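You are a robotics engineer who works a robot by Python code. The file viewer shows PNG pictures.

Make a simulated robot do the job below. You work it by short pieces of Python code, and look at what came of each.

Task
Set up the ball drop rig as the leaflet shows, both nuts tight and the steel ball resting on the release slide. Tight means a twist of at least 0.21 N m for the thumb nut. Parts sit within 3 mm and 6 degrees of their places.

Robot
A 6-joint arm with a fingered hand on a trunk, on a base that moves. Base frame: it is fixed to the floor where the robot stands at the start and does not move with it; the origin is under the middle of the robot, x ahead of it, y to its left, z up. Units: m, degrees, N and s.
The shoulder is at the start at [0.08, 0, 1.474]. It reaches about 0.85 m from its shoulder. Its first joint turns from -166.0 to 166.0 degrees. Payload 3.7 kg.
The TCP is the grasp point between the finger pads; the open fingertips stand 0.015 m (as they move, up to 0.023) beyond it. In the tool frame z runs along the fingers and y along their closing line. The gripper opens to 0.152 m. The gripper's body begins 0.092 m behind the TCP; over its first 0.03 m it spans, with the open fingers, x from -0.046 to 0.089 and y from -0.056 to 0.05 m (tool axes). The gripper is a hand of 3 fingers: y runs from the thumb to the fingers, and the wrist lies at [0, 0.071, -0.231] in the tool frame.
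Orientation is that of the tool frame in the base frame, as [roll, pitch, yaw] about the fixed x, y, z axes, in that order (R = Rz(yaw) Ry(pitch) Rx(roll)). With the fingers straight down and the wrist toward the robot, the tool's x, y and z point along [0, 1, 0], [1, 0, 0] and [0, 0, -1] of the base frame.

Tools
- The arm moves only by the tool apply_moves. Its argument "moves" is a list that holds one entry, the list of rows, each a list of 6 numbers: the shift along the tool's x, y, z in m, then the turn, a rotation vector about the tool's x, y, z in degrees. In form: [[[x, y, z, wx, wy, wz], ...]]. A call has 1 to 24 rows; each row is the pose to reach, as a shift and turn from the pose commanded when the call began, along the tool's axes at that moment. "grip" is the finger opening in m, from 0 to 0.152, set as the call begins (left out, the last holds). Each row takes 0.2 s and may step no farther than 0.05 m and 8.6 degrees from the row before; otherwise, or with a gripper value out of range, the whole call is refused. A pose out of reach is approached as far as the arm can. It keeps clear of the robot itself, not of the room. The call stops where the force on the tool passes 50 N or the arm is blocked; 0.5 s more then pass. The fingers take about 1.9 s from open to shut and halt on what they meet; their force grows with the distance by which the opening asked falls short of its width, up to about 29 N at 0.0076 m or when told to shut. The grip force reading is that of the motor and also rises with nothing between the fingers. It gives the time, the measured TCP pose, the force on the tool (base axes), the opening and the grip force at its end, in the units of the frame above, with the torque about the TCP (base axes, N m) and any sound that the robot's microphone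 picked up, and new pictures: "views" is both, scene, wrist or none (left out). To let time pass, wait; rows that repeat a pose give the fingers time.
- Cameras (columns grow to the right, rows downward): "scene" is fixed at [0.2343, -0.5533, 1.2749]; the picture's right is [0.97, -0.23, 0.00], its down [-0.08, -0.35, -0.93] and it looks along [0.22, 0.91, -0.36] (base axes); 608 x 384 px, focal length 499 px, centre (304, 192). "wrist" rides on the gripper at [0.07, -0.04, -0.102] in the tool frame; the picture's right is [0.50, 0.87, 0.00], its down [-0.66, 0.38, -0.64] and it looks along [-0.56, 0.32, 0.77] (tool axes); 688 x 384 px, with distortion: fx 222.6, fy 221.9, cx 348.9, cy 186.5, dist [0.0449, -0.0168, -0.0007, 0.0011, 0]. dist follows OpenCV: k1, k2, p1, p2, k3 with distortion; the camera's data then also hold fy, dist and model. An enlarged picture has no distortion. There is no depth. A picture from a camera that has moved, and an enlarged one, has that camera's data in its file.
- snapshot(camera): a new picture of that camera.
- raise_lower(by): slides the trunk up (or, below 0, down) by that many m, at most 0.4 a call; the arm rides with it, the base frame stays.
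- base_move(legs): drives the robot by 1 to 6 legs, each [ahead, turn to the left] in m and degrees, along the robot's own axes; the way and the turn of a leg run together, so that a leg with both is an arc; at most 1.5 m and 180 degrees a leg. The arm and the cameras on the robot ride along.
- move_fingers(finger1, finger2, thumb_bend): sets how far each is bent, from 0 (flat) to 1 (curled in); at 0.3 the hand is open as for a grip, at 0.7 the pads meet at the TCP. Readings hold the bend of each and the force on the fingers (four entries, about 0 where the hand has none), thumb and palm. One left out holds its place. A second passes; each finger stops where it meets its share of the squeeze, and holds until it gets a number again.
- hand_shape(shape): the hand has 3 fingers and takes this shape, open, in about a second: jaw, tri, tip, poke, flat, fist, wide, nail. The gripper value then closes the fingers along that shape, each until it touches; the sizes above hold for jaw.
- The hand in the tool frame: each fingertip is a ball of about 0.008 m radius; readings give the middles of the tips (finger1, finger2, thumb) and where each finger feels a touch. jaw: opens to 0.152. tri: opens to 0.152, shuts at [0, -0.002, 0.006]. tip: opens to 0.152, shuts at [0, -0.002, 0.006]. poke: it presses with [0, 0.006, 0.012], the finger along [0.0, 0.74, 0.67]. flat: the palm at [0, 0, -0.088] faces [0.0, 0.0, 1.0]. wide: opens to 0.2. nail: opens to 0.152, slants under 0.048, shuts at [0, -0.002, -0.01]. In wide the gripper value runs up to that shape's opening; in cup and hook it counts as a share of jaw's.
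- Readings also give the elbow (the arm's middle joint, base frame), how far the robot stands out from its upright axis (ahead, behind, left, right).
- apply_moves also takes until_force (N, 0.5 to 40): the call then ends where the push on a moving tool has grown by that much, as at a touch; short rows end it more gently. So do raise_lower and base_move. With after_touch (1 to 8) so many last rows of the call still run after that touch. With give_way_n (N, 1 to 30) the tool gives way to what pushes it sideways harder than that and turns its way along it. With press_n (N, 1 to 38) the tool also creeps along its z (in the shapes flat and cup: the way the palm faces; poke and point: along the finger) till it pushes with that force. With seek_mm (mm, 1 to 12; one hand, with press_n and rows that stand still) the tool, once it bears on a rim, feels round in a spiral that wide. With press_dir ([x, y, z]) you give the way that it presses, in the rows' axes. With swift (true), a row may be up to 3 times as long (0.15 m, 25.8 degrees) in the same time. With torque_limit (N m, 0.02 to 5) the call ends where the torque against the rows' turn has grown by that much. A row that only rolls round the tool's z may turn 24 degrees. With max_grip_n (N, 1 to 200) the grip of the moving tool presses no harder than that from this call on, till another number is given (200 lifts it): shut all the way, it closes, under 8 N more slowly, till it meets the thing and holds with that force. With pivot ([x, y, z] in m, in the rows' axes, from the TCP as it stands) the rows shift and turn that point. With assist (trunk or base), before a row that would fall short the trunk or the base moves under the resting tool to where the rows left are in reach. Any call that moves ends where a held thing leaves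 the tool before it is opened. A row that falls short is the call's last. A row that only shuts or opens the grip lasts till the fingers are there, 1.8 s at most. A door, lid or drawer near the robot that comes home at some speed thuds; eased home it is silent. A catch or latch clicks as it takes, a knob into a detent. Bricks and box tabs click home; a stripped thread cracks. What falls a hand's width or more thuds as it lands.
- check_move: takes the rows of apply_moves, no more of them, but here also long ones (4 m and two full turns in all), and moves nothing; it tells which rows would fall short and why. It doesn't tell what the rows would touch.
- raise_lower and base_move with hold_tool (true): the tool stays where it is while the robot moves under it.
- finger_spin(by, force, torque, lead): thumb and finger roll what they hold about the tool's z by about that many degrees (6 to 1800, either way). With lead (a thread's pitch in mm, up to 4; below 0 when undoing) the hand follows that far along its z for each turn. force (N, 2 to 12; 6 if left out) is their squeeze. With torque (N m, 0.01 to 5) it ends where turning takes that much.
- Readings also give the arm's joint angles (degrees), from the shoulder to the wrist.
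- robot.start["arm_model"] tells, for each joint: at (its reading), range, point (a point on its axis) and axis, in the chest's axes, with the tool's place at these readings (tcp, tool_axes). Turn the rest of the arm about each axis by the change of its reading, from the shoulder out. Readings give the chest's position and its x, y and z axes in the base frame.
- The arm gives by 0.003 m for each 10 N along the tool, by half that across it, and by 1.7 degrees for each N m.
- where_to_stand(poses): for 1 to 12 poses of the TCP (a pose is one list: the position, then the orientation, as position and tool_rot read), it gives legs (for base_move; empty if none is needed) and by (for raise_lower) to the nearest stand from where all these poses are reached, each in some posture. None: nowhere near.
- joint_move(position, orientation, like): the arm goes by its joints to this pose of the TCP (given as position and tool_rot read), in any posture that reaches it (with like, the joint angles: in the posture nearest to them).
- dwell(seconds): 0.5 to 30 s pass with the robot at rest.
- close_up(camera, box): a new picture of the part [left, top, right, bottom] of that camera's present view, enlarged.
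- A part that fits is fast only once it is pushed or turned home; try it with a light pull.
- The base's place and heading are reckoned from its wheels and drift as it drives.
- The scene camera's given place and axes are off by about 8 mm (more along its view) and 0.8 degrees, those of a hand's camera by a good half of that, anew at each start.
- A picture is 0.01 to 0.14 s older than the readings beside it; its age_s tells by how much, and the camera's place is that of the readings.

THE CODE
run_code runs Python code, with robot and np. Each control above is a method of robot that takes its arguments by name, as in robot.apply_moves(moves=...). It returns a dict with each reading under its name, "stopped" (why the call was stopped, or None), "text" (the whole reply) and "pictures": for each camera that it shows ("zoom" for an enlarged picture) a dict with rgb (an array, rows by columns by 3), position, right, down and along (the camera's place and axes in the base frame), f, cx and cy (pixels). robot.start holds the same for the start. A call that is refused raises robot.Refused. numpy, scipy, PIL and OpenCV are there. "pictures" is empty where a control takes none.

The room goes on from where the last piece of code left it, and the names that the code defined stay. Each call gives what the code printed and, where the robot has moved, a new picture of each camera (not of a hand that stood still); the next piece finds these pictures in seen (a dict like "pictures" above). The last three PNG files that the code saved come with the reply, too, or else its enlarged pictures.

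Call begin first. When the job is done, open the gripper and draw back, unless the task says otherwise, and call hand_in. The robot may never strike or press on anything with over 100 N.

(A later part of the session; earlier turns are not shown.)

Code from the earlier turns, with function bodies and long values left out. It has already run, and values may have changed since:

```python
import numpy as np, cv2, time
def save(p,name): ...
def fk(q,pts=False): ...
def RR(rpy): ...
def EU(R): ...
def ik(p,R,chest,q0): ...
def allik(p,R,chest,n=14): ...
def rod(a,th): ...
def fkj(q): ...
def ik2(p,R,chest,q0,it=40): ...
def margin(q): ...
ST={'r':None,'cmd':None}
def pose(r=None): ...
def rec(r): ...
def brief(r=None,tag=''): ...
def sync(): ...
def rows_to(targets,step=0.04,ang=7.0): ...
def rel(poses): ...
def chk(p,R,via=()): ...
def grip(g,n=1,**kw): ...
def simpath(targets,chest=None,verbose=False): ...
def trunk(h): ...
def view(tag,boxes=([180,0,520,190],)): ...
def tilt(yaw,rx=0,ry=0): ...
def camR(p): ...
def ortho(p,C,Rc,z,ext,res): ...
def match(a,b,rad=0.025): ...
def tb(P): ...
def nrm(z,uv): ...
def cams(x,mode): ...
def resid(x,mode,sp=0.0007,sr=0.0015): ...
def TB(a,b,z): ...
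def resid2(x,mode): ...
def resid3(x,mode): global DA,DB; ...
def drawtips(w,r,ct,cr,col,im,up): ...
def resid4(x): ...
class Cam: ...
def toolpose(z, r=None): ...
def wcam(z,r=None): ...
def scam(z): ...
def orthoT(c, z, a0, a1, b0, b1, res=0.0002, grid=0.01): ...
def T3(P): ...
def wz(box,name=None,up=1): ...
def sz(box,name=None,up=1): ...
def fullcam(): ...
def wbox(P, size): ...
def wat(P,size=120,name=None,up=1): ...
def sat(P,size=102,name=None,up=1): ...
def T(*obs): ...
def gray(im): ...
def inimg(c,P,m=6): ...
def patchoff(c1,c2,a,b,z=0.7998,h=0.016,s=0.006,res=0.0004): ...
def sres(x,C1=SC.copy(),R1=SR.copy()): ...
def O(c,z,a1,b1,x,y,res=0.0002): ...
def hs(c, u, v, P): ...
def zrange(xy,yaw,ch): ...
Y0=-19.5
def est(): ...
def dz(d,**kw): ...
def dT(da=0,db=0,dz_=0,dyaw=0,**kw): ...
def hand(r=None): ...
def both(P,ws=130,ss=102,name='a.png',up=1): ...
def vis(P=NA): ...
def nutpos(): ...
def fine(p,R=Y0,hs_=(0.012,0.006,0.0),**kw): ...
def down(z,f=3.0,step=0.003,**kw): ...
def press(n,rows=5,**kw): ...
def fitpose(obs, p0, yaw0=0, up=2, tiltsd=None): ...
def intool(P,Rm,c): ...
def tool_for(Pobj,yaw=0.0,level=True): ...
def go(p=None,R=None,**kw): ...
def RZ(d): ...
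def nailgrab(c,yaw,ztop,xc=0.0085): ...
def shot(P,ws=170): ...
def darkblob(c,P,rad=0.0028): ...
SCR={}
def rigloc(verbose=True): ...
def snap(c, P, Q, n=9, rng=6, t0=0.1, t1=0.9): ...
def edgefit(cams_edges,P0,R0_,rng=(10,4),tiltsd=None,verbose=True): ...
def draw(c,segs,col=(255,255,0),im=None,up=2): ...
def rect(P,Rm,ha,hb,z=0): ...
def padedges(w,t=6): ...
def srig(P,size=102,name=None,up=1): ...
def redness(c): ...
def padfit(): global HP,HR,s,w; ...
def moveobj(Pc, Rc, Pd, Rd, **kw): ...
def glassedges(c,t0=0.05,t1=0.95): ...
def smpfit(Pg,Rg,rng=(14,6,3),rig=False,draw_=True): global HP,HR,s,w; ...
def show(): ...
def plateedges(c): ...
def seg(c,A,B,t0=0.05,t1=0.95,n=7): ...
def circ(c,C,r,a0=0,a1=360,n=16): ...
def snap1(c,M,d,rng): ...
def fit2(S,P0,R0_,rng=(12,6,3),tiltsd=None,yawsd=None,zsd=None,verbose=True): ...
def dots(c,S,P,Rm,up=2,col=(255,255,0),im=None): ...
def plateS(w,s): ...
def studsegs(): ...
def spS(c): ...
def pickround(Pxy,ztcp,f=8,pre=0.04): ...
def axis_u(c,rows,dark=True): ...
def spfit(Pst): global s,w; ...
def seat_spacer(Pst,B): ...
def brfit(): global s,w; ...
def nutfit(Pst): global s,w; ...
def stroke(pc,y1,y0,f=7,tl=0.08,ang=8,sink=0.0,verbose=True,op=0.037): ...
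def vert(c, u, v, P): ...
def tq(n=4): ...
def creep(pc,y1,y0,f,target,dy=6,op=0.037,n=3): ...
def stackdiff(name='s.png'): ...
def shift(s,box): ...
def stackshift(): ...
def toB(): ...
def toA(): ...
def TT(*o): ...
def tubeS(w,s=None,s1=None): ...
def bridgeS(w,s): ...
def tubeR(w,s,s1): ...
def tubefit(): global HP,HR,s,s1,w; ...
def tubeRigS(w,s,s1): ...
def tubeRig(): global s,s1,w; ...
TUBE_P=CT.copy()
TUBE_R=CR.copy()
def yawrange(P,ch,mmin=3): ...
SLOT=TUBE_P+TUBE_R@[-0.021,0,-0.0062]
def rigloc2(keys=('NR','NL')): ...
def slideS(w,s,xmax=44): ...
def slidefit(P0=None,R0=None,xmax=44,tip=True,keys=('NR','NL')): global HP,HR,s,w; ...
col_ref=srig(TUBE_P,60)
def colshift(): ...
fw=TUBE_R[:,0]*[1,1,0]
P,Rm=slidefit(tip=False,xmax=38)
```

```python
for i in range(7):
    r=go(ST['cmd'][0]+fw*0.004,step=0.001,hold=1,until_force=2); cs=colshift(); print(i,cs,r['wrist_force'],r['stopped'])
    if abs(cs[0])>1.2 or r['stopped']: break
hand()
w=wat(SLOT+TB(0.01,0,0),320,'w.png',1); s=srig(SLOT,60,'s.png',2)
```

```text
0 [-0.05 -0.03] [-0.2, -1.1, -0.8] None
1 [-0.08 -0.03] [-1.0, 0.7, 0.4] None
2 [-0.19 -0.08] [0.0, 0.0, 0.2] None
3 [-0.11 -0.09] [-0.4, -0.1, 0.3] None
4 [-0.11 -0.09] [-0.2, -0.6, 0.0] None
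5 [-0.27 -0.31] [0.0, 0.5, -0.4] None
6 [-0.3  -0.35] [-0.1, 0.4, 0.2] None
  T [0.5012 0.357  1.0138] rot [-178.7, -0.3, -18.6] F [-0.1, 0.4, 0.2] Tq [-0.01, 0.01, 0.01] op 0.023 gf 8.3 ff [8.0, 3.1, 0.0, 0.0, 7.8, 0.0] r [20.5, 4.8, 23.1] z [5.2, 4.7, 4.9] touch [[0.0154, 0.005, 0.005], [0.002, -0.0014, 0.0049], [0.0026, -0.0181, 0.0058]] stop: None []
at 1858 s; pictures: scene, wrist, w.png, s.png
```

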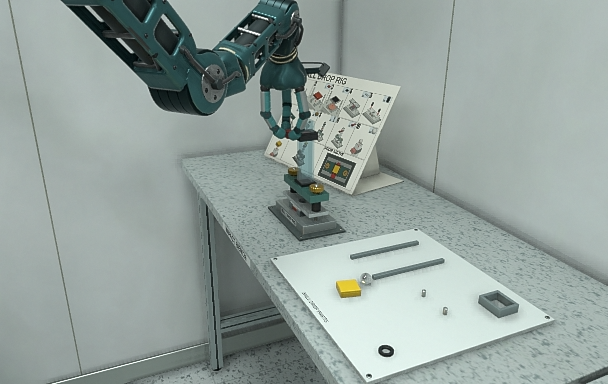

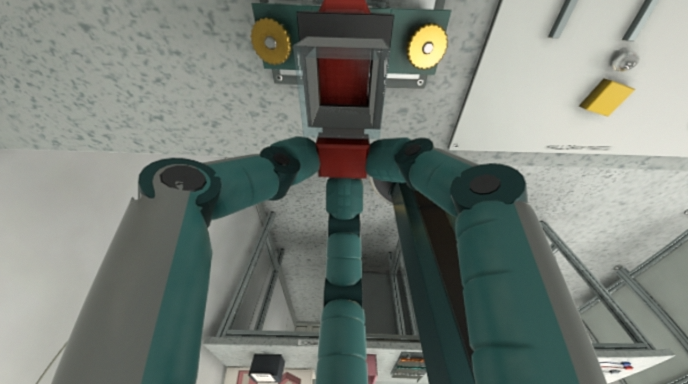

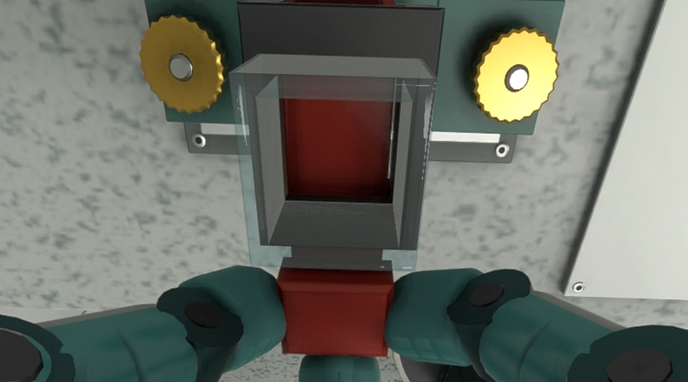

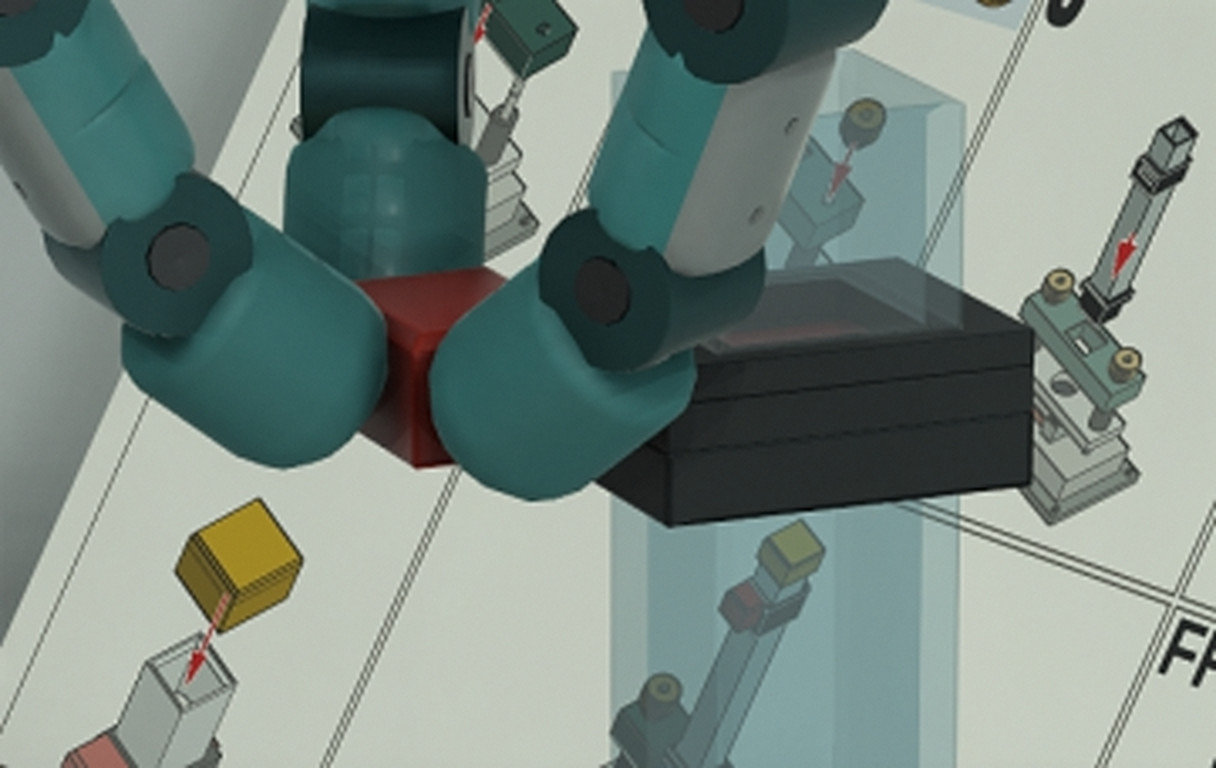

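```python
dT(0,-0.0005,-0.0002,hold=2); print(colshift())
go(ST['cmd'][0]+fw*0.003,step=0.001,hold=1,until_force=2); print(colshift())
for i in range(7):
    r=go(ST['cmd'][0]+fw*0.001,step=0.001,hold=1,until_force=2); cs=colshift(); print(i,cs,r['wrist_force'],r['stopped'])
    if cs[0]>0.4 or r['stopped']: break
hand()
w=wat(SLOT+TB(0.012,0,0),300,'w.png',2); s=srig(SLOT+TB(0.01,0,0),60,'s.png',2)
```

```text
[-0.16 -0.09]
[-0.14 -0.11]
0 [-0.15 -0.11] [-0.3, -0.4, -0.1] None
1 [-0.15 -0.11] [0.4, -0.7, 0.5] None
2 [-0.03 -0.11] [0.8, 0.1, 0.8] None
3 [ 0.69 -0.11] [0.6, 0.2, -0.1] None
  T [0.5095 0.3548 1.0141] rot [-178.7, -0.3, -18.6] F [0.6, 0.2, -0.1] Tq [0.01, 0.02, -0.01] op 0.0228 gf 7.8 ff [8.2, 3.1, 0.0, 0.0, 8.1, 0.1] r [20.5, 4.8, 23.1] z [5.2, 4.7, 4.9] touch [[0.0142, 0.0055, 0.0054], [0.002, -0.0012, 0.0048], [0.0022, -0.0181, 0.0049]] stop: None []
at 1864 s; pictures: scene, wrist, w.png, s.png
```

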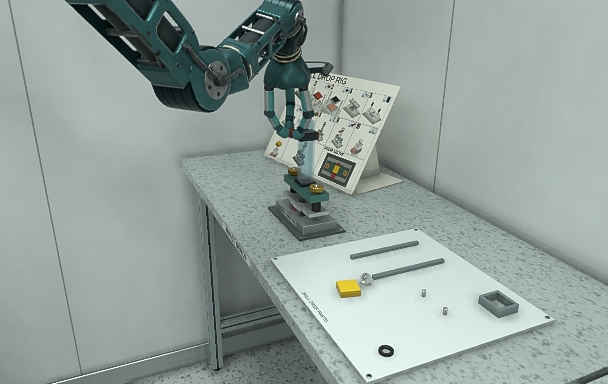

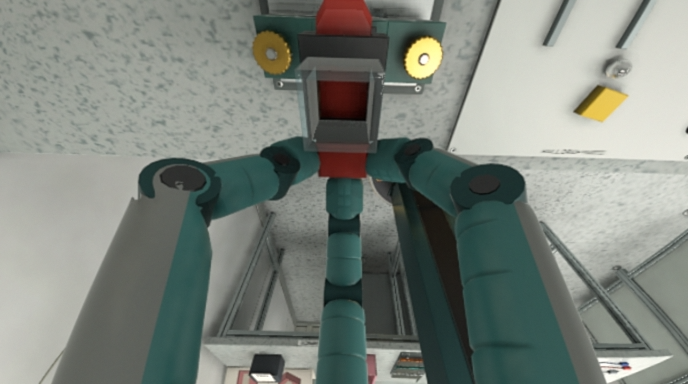

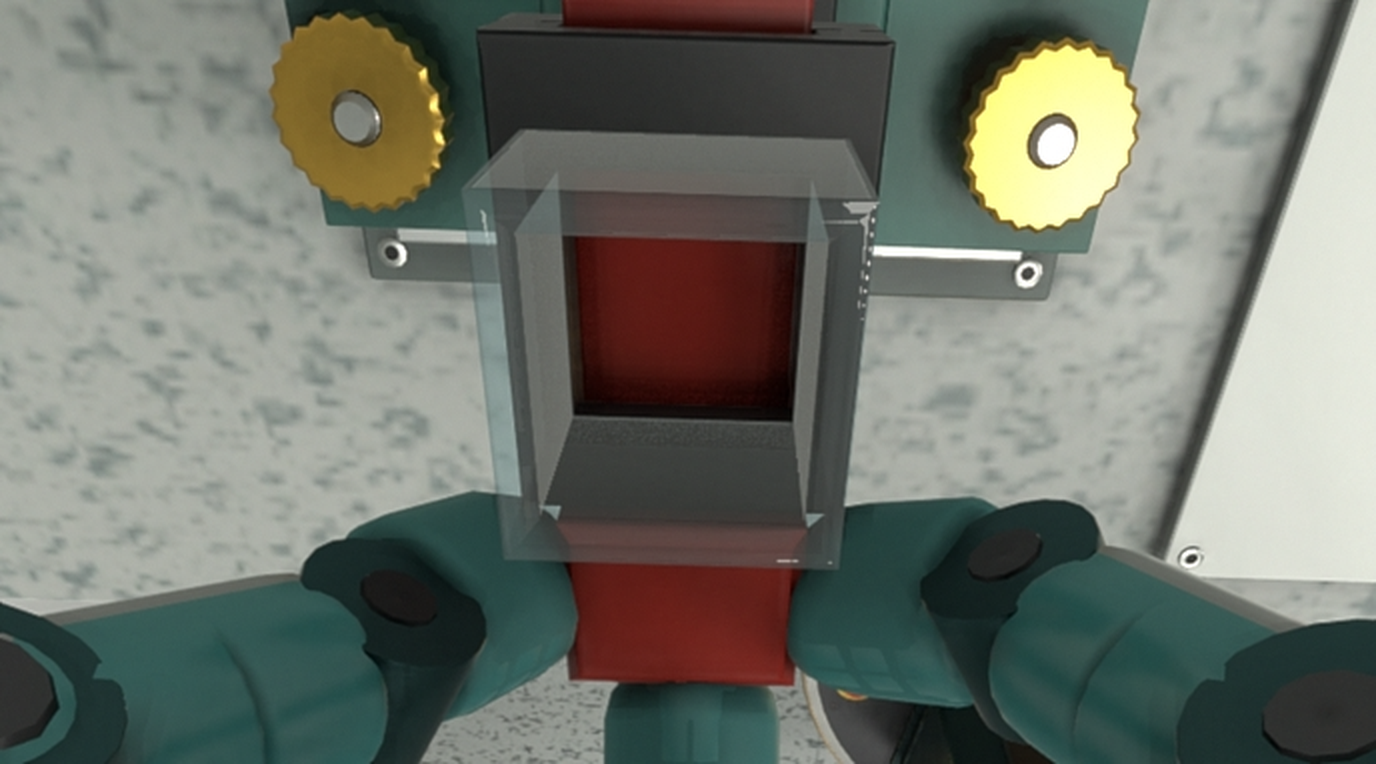

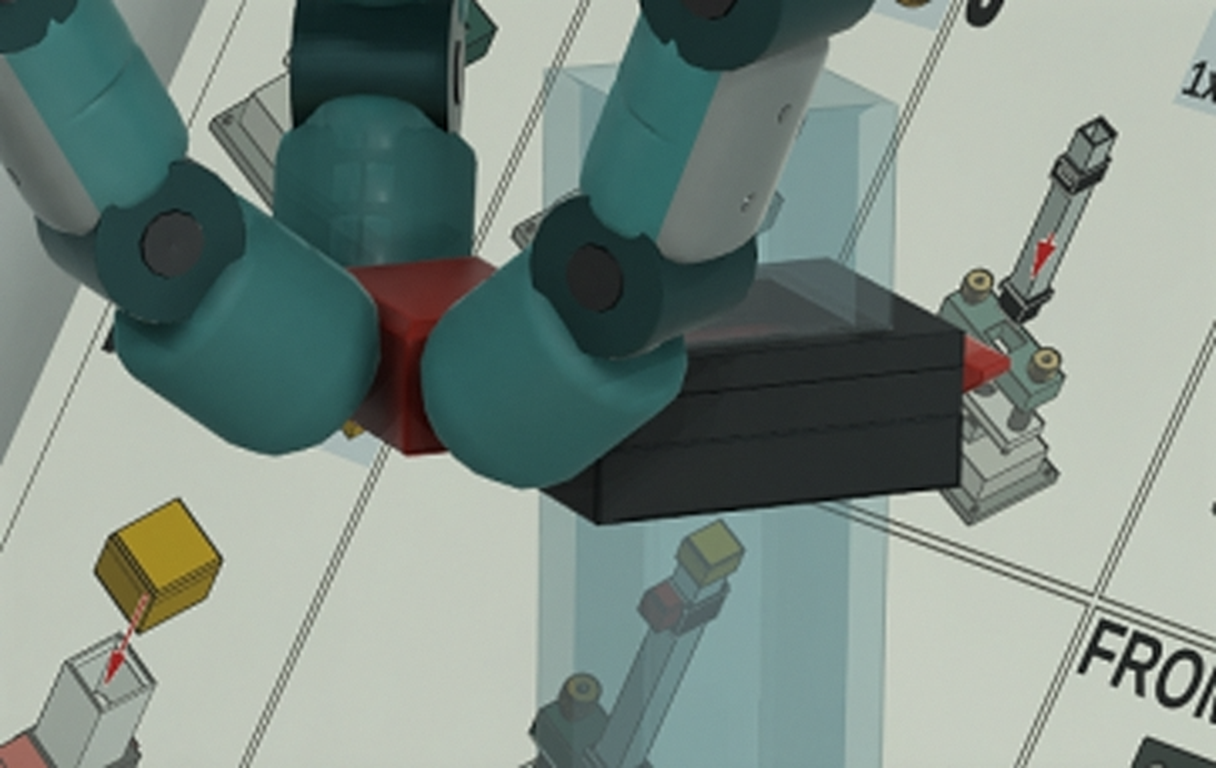

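```python
go(ST['cmd'][0]-fw*0.0005,hold=1); print(colshift())
grip(0.042,4); hand(); print(colshift())
go(ST['cmd'][0]-fw*0.012,step=0.002); 
go(ST['cmd'][0]-fw*0.008+[0,0,0.045],step=0.006); 
go(TB(0.545,0.3555,1.062),Y0,step=0.008,hold=1); hand(); print(colshift())
fix=rigloc(); w=fix(wat(TUBE_P,230,'w.png',2)); s=srig(TUBE_P+TB(-0.003,0,0),60,'s.png',2)
```

```text
[ 0.64 -0.11]
  T [0.5095 0.3547 1.0142] rot [-178.7, -0.3, -18.6] F [0.05, 0.14, -0.04] Tq [-0.02, -0.02, 0.02] op 0.0421 gf 0.0 ff [0.0, 0.1, 0.0, 0.1, 0.0, 0.1] r [29.9, 29.7, 28.6] z [4.8, 5.5, 5.8] touch None stop: None []
[-0.08 -0.07]
  T [0.5454 0.3545 1.0603] rot [180.0, 0.0, -19.1] F [0.8, 0.5, 0.8] Tq [0.01, 0.0, -0.03] op 0.0419 gf 0.1 ff [0.0, 0.0, 0.1, 0.0, 0.0, 0.1] r [29.9, 29.7, 28.6] z [4.8, 5.5, 5.8] touch None stop: None []
[-0.02 -0.07]
  rigloc mm [ 0.61 -0.24  0.7 ] yaw -0.09
at 1872 s; pictures: scene, wrist, w.png, s.png
```

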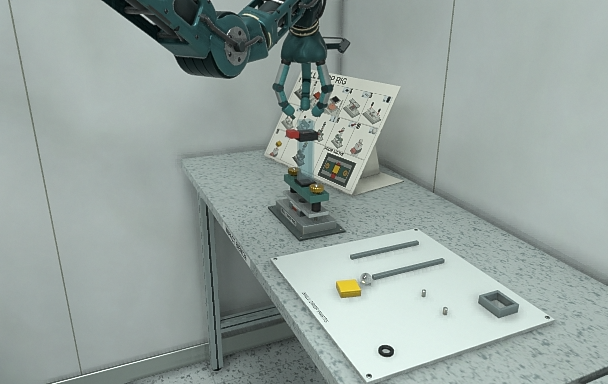

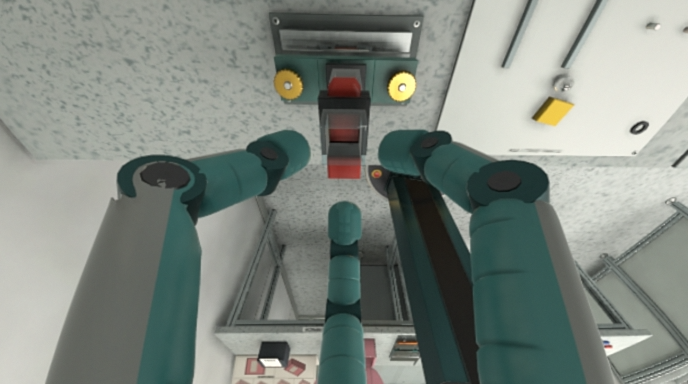

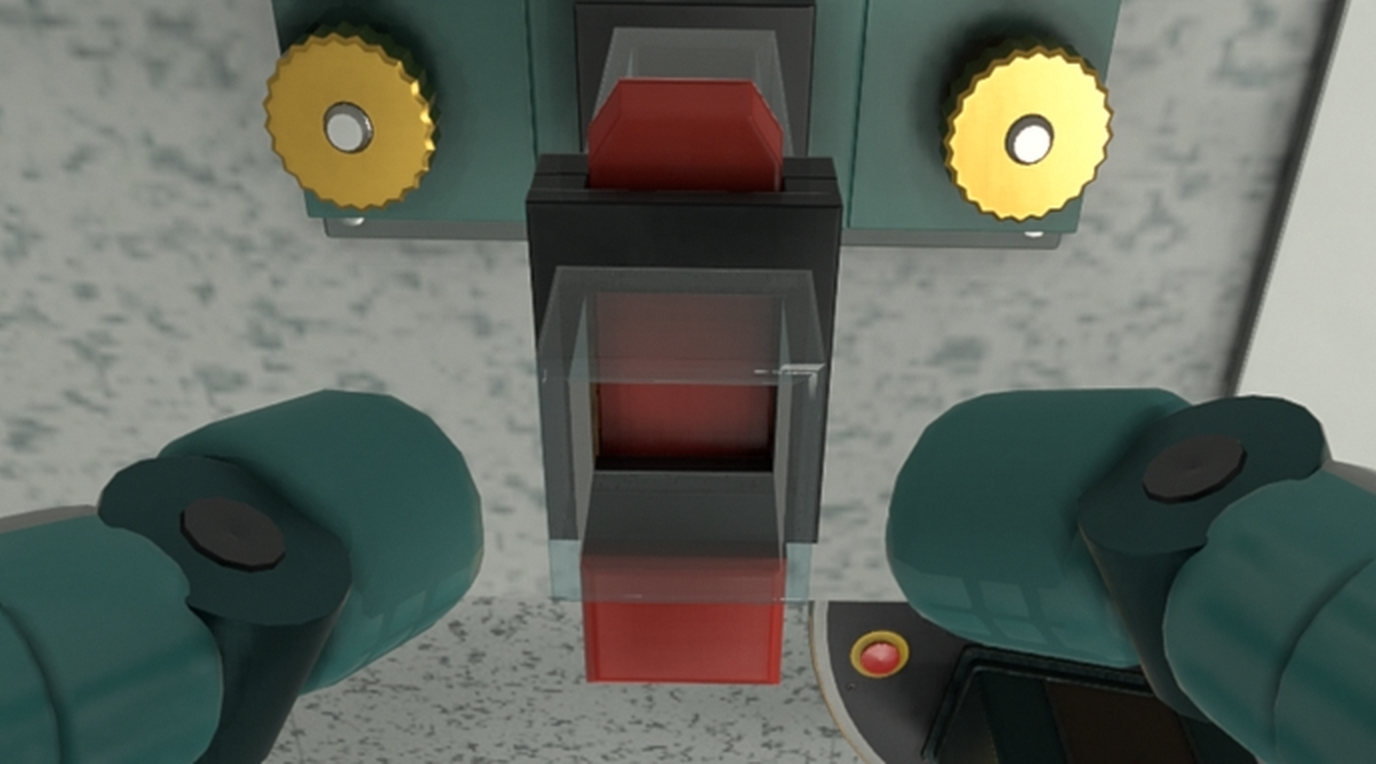

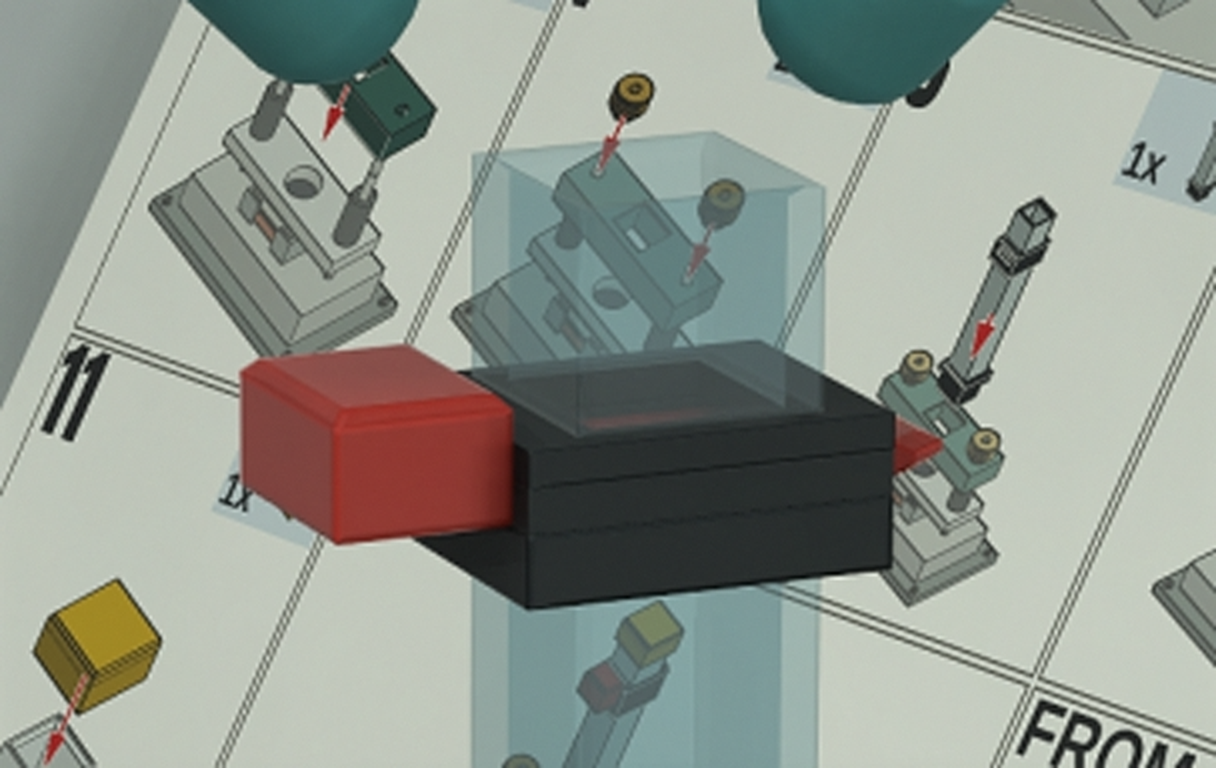

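```python
go(TB(0.53,0.3555,1.075),Y0,step=0.01)
print(simpath([(ST['cmd'][0],Y0),(TB(0.53,0.2,1.06),Y0),(TB(0.52,0.07,0.93),Y0),(TB(0.50,0.05,0.87),Y0)]))
go(TB(0.53,0.2,1.06),Y0,step=0.025)
go(TB(0.52,0.07,0.93),Y0,step=0.025)
go(TB(0.485,0.05,0.875),Y0,step=0.015,hold=1); hand()
w=wat(TB(0.52,0.05,0.815),260,'w.png',1)
save(orthoT(w,0.8177,0.46,0.58,-0.01,0.11,res=0.00014),'o.png')
s=sat(TB(0.52,0.05,0.815),70,'s.png',2)
```

```text
(np.float64(12.2), (array([0.456, 0.446, 1.075]), array([-47.,  47.,   0.,  73.,  15., -83., 160.])), array([-11.,  15.,   0.,  86.,  34., -80., 121.]))
  T [0.4846 0.0503 0.8749] rot [-180.0, -0.1, -19.2] F [0.6, -0.2, 0.4] Tq [0.01, -0.01, 0.0] op 0.0419 gf 0.0 ff [0.0, 0.0, 0.0, 0.0, 0.0, 0.1] r [29.9, 29.7, 28.6] z [4.8, 5.5, 5.8] touch None stop: None []
at 1878 s; pictures: scene, wrist, w.png, o.png, s.png
```

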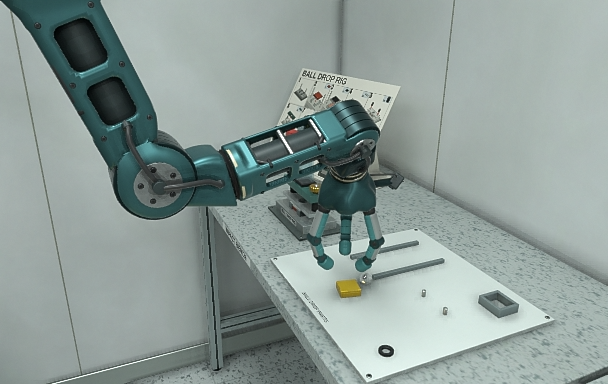

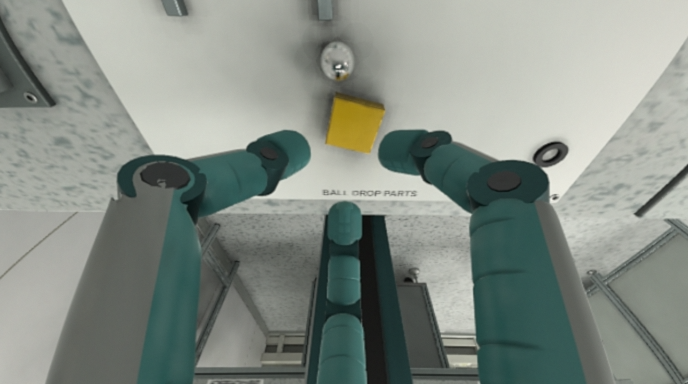

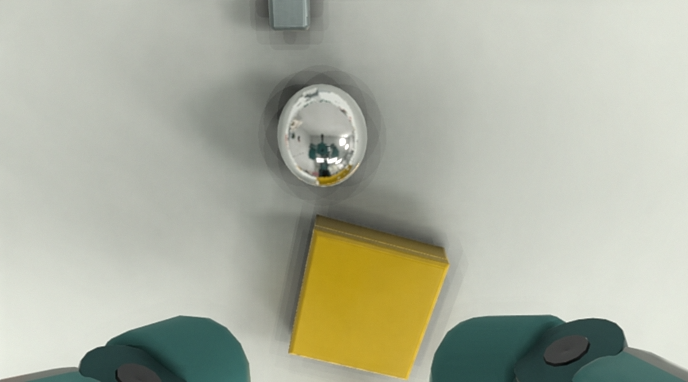

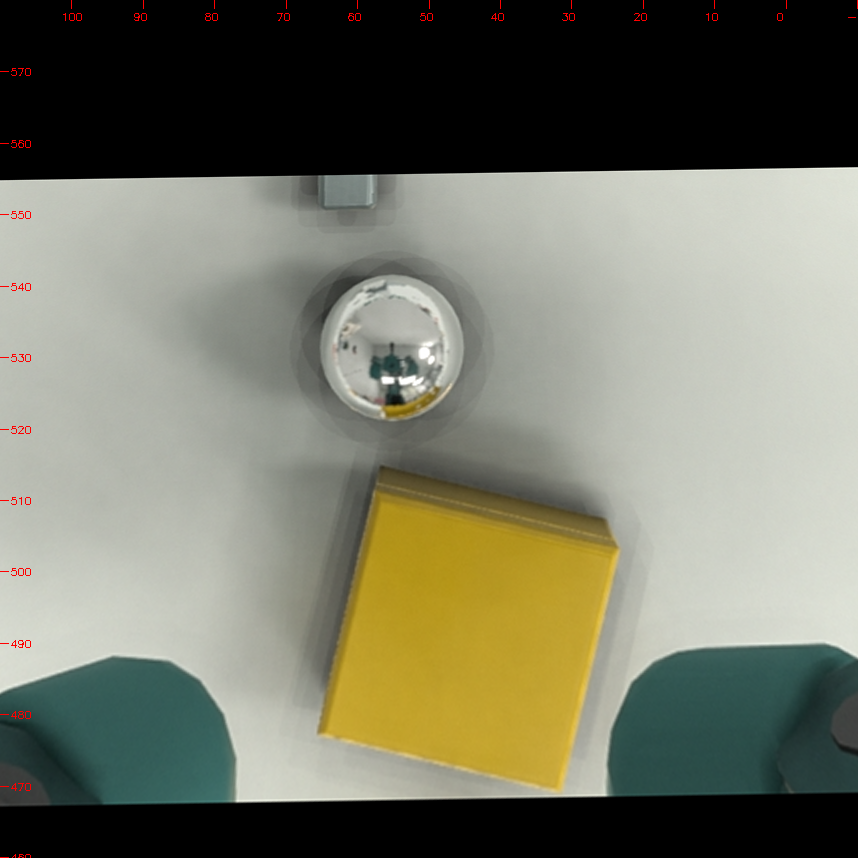

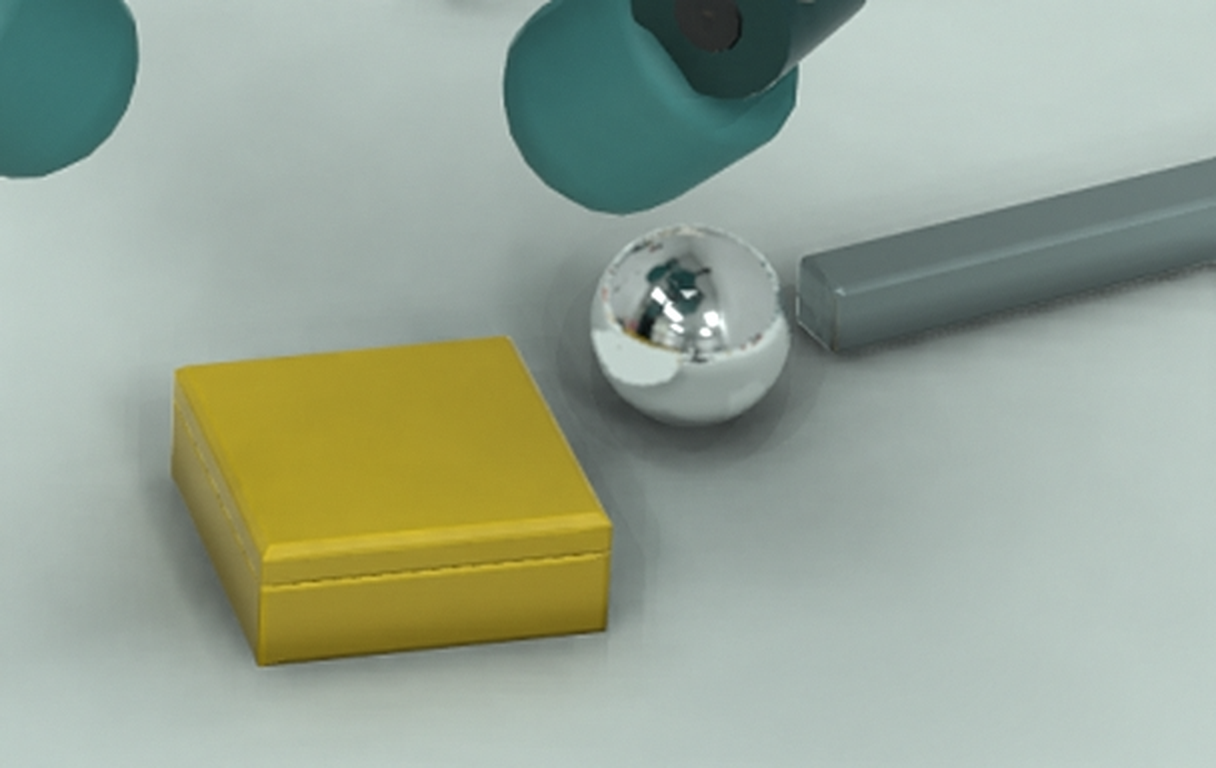

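```python
cc=np.array([0.4904,0.0446]); th=-12.9; u_=np.array([np.cos(np.radians(th)),np.sin(np.radians(th))])
hc=cc-0.003*u_; Y3=th-30+10.5
grip(0.056,2)
go(TB(*hc,0.86),Y3,step=0.008)
fine(TB(*hc,0.842),Y3); hand()
w=wat(TB(0.50,0.047,0.82),230)
im=orthoT(w,0.8187,0.45,0.55,0.0,0.10,res=0.00015)
for t in ST['r']['fingertips']:
    q=T3(w.tp+w.tR@np.array(t)); print(q.round(4)); cv2.circle(im,(int((0.10-q[1])/0.00015),int((0.55-q[0])/0.00015)),int(0.008/0.00015),(255,0,0),1)
q=T3(w.tp); cv2.circle(im,(int((0.10-q[1])/0.00015),int((0.55-q[0])/0.00015)),3,(255,0,0),1)
save(im,'o.png')
```

```text
fine off [ 0.4 -0.3 -0.3] [-0.01  0.14  0.27]
  T [0.4867 0.0462 0.8407] rot [179.9, 0.1, -32.7] F [0.4, 0.2, 0.1] Tq [-0.01, 0.0, 0.01] op 0.0559 gf 0.1 ff [0.0, 0.1, 0.1, 0.0, 0.0, 0.0] r [35.6, 36.1, 36.1] z [7.4, 5.7, 5.8] touch None stop: None []
[0.497  0.0113 0.8343]
[0.4514 0.0532 0.8362]
[0.5113 0.0717 0.8359]
at 1883 s; pictures: scene, wrist, o.png
```

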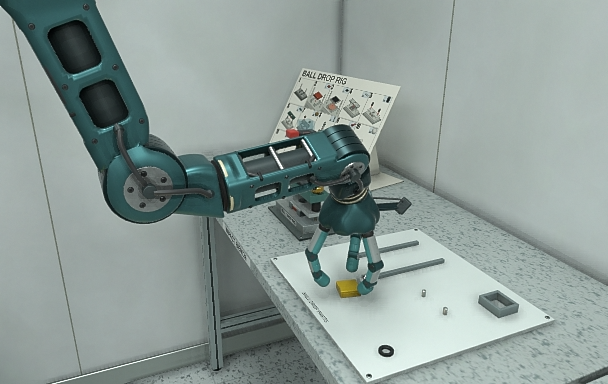

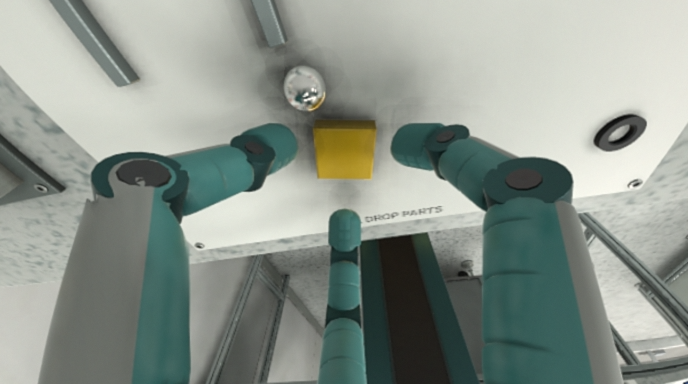

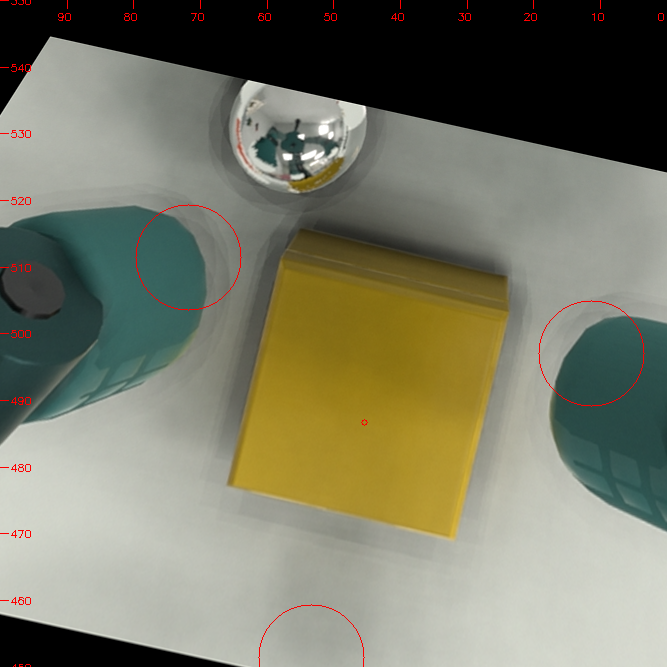

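```python
r=down(0.8242,f=1.5,step=0.003); hand()
r=grip(0.0,3,max_grip_n=4); r=rec(robot.dwell(seconds=1.5)); hand()
r=grip(0.0,3,max_grip_n=7); r=rec(robot.dwell(seconds=1)); hand()
dz(0.004,step=0.002,hold=1); hand()
w,s=both(TB(0.495,0.045,0.82),260,80)
```

```text
[go] stopped in row 6: the force on the tool changed by as much as was asked; the commanded pose now lies on the row's line, as far along as the tool got []
  T [0.4876 0.0453 0.8243] rot [180.0, 0.1, -32.7] F [0.5, 0.6, 0.2] Tq [0.02, -0.03, -0.02] op 0.056 gf 0.1 ff [0.1, 0.1, 0.1, 0.0, 0.0, 0.1] r [36.1, 36.1, 36.1] z [6.6, 5.7, 5.8] touch None stop: stopped in row 6: the force on the tool changed by as much as was asked; the commanded pose now lies on the row's line, as far along as the tool got []
  T [0.487  0.0461 0.8242] rot [180.0, 0.1, -32.7] F [0.05, 0.17, 0.32] Tq [0.02, -0.01, 0.03] op 0.034 gf 3.3 ff [3.2, 1.8, 0.0, 0.1, 3.2, 0.1] r [27.3, 18.0, 27.9] z [5.3, 5.2, 6.9] touch [[0.0198, 0.0081, 0.0065], [-0.0098, 0.0058, 0.0059], [0.0039, -0.0228, 0.0065]] stop: None []
  T [0.487  0.0461 0.8241] rot [180.0, 0.1, -32.7] F [0.0, -0.12, 0.12] Tq [-0.01, -0.02, 0.0] op 0.0345 gf 6.9 ff [7.0, 4.0, 0.1, 0.0, 6.8, 0.0] r [26.8, 18.7, 27.7] z [5.0, 4.1, 6.2] touch [[0.02, 0.0084, 0.0059], [-0.01, 0.0065, 0.0054], [0.0029, -0.0219, 0.0057]] stop: None []
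  T [0.4872 0.0453 0.8286] rot [179.9, 0.1, -32.7] F [0.6, 0.7, -0.3] Tq [-0.03, -0.01, 0.01] op 0.0341 gf 6.7 ff [6.9, 4.0, 0.0, 0.0, 7.1, 0.0] r [26.8, 18.7, 26.9] z [5.0, 4.1, 6.5] touch [[0.0197, 0.0085, 0.0059], [-0.0102, 0.0064, 0.0041], [0.003, -0.0219, 0.006]] stop: None []
at 1891 s; pictures: scene, wrist, a.png
```

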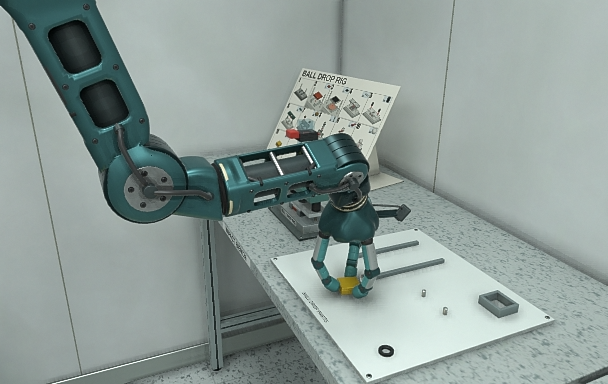

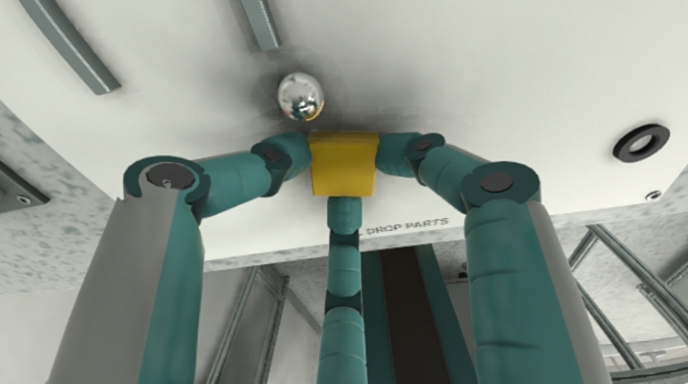

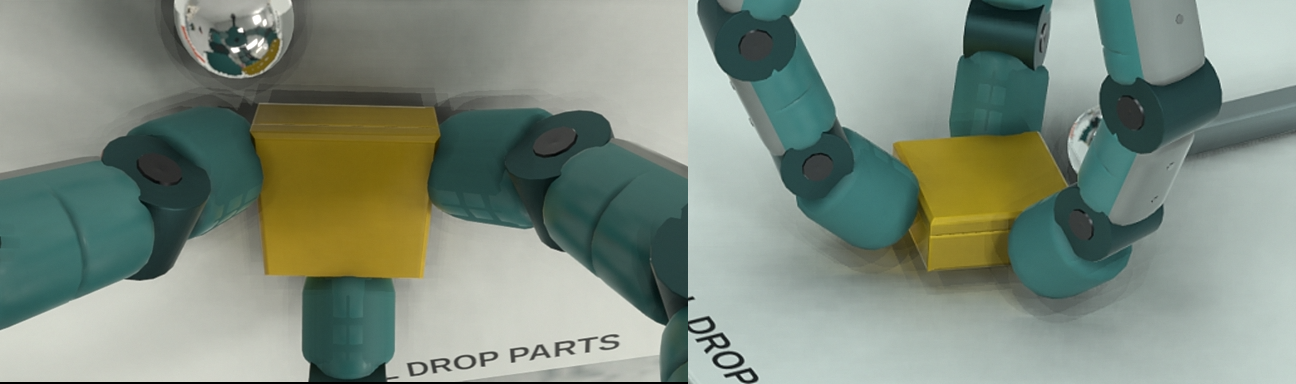

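```python
go(ST['cmd'][0]+TB(-0.006,0,0.02),step=0.005)
go(TB(0.48,0.135,0.845),Y0,step=0.012,ang=3)
go(TB(0.48,0.135,0.83),Y0,step=0.005)
r=down(0.8238,f=1.5,step=0.0015); hand()
grip(0.056,3)
dz(0.025,step=0.006)
BALL=TB(0.5313,0.0552,0.8177)
grip(0.034,2)
go(np.r_[BALL[:2],0.858],Y0,step=0.015)
fine(np.r_[BALL[:2],0.846],Y0,hs_=(0.008,0.004,0)); hand()
w=wat(BALL,160)
im=orthoT(w,0.8177,0.495,0.57,0.018,0.093,res=0.00012)
for t in ST['r']['fingertips']:
    q=T3(w.tp+w.tR@np.array(t)); print(q.round(4)); cv2.circle(im,(int((0.093-q[1])/0.00012),int((0.57-q[0])/0.00012)),int(0.008/0.00012),(255,0,0),1)
q=T3(w.tp); cv2.circle(im,(int((0.093-q[1])/0.00012),int((0.57-q[0])/0.00012)),3,(255,0,0),1); print(q)
save(im,'o.png')
```

```text
[go] stopped in row 5: the force on the tool changed by as much as was asked; the commanded pose now lies on the row's line, as far along as the tool got []
  T [0.4807 0.1361 0.8237] rot [179.8, 0.0, -19.6] F [0.7, -0.3, 0.4] Tq [-0.02, -0.02, -0.01] op 0.0339 gf 6.7 ff [7.1, 3.3, 0.0, 0.1, 6.9, 0.1] r [26.8, 17.9, 26.9] z [5.0, 5.8, 6.5] touch [[0.0198, 0.0079, 0.0069], [-0.0102, 0.0063, 0.0064], [0.0027, -0.0225, 0.0064]] stop: stopped in row 5: the force on the tool changed by as much as was asked; the commanded pose now lies on the row's line, as far along as the tool got []
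  fine off [-0.7  0.5  0.8] [-0.19  0.03 -0.05]
  T [0.532  0.055  0.8449] rot [179.8, 0.0, -19.6] F [-1.6, 0.0, 0.8] Tq [0.01, -0.01, 0.01] op 0.033 gf 0.1 ff [0.1, 0.0, 0.1, 0.1, 0.0, 0.1] r [24.8, 25.7, 25.0] z [5.3, 5.9, 6.0] touch None stop: None []
[0.5439 0.0338 0.8395]
[0.5061 0.055  0.8389]
[0.5446 0.077  0.8387]
[0.5318 0.0555 0.8448]
at 1907 s; pictures: scene, wrist, o.png
```

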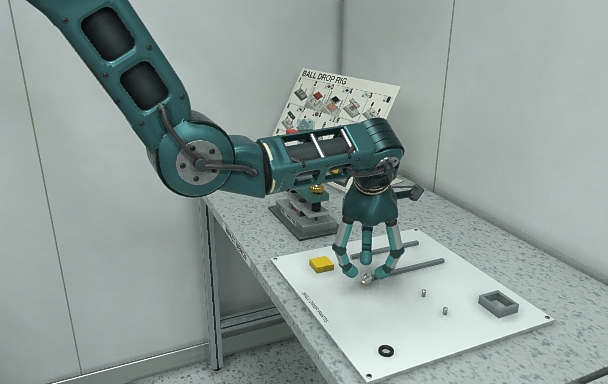

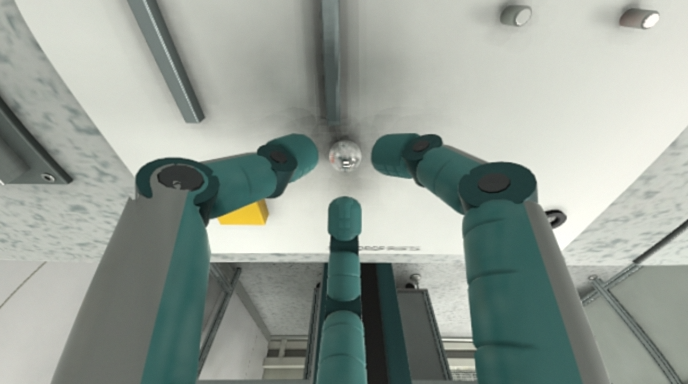

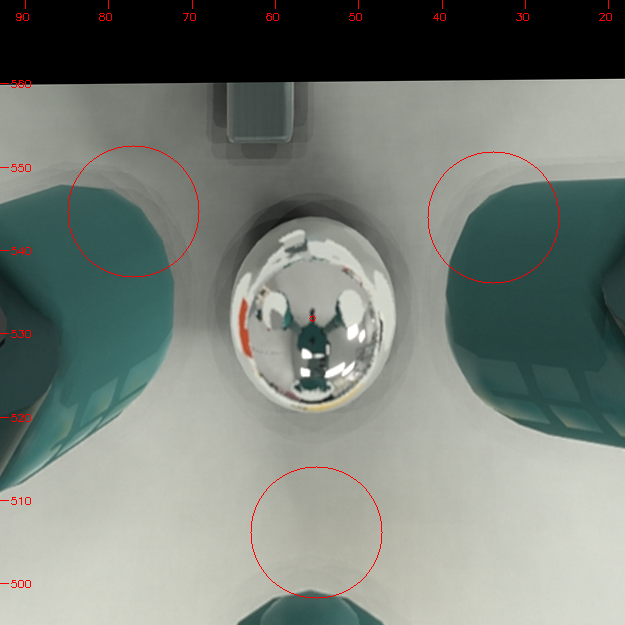

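```python
r=down(0.8232,f=1.8,step=0.002); hand()
r=grip(0.0,3,max_grip_n=4); r=rec(robot.dwell(seconds=1.5)); hand()
r=grip(0.0,3,max_grip_n=9); r=rec(robot.dwell(seconds=1)); hand()
dz(0.006,step=0.002,hold=1); hand()
w,s=both(BALL+[0,0,0.006],150,60)
```

```text
[go] stopped in row 12: the force on the tool changed by as much as was asked; the commanded pose now lies on the row's line, as far along as the tool got []
  T [0.531  0.0551 0.8241] rot [179.8, 0.1, -19.6] F [0.4, -0.8, 0.1] Tq [0.01, 0.01, -0.02] op 0.033 gf 0.0 ff [0.0, 0.5, 0.0, 0.0, 0.1, 0.1] r [24.8, 25.0, 25.0] z [5.3, 6.2, 6.0] touch [None, [-0.0213, 0.0092, 0.0171], None] stop: stopped in row 12: the force on the tool changed by as much as was asked; the commanded pose now lies on the row's line, as far along as the tool got []
  T [0.5312 0.055  0.8239] rot [179.8, 0.0, -19.6] F [-0.12, -0.01, 0.05] Tq [-0.02, 0.02, 0.01] op 0.0165 gf 4.2 ff [3.8, 3.9, 0.0, 0.0, 3.4, 0.1] r [17.3, 15.9, 16.5] z [5.8, 6.7, 6.2] touch [[0.0088, 0.0052, 0.0058], [-0.0081, 0.0047, 0.0067], [-0.0006, -0.0086, 0.0067]] stop: None []
  T [0.5313 0.055  0.8238] rot [179.8, 0.0, -19.6] F [-0.02, 0.2, -0.08] Tq [0.01, -0.01, -0.01] op 0.0165 gf 9.1 ff [7.7, 8.3, 0.0, 0.0, 7.3, 0.0] r [16.7, 15.8, 15.6] z [5.9, 5.9, 5.8] touch [[0.0102, 0.0047, 0.0056], [-0.0081, 0.0046, 0.0057], [-0.0002, -0.0087, 0.0061]] stop: None []
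  T [0.5316 0.055  0.8296] rot [179.8, 0.0, -19.6] F [-1.1, 0.6, -0.5] Tq [0.01, 0.03, 0.04] op 0.0165 gf 8.8 ff [7.7, 8.3, 0.0, 0.0, 7.3, 0.0] r [16.7, 15.8, 15.6] z [5.9, 5.9, 5.8] touch [[0.0102, 0.0053, 0.0061], [-0.008, 0.0048, 0.0055], [-0.0002, -0.0094, 0.0062]] stop: None []
at 1916 s; pictures: scene, wrist, a.png
```

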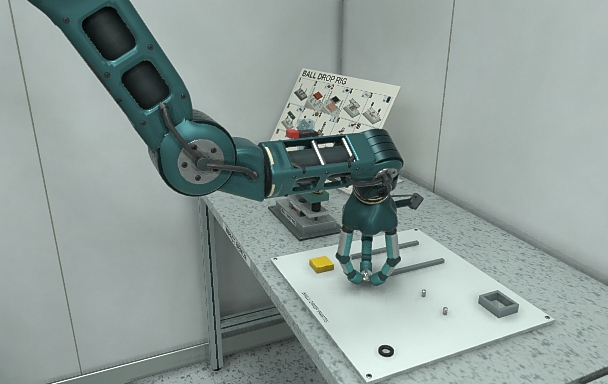

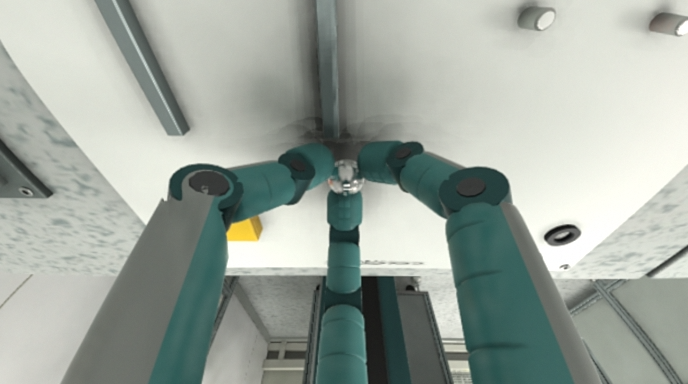

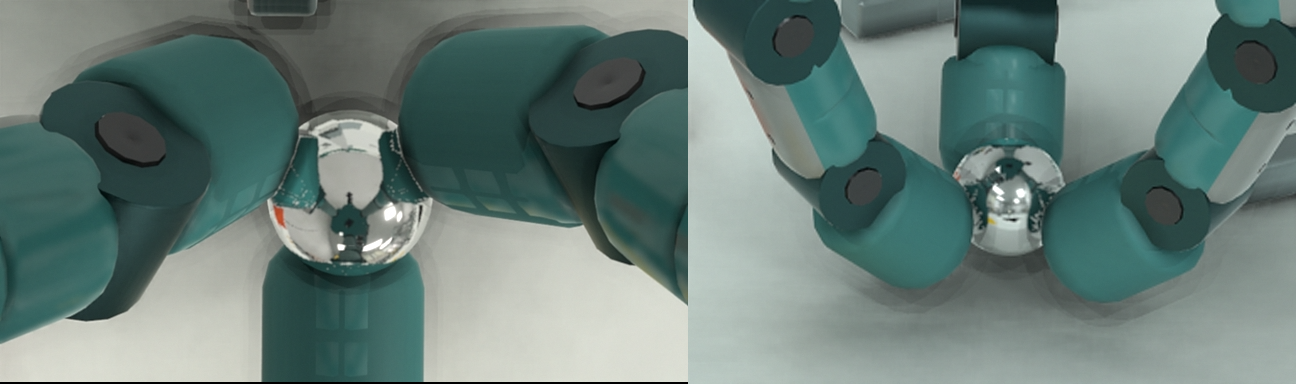

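```python
def ballpic():
    z=robot.close_up(camera='wrist',box=[285,145,405,212])['pictures']['zoom']; return z['rgb']
b0=ballpic()
r=rec(robot.dwell(seconds=12)); hand()
b1=ballpic()
save(np.hstack([b1,(np.abs(b1.astype(int)-b0.astype(int)).clip(0,85)*3).astype(np.uint8)]),'b.png')
```

```text
T [0.5316 0.055  0.8296] rot [179.8, 0.0, -19.6] F [0.01, 0.05, -0.37] Tq [0.02, 0.0, -0.02] op 0.0161 gf 9.0 ff [8.2, 8.3, 0.0, 0.0, 7.4, 0.1] r [16.3, 15.8, 15.6] z [5.9, 5.9, 5.8] touch [[0.0081, 0.0049, 0.0063], [-0.0081, 0.0059, 0.0061], [-0.0003, -0.0097, 0.0058]] stop: None []
at 1928 s; pictures: scene, wrist, b.png
```

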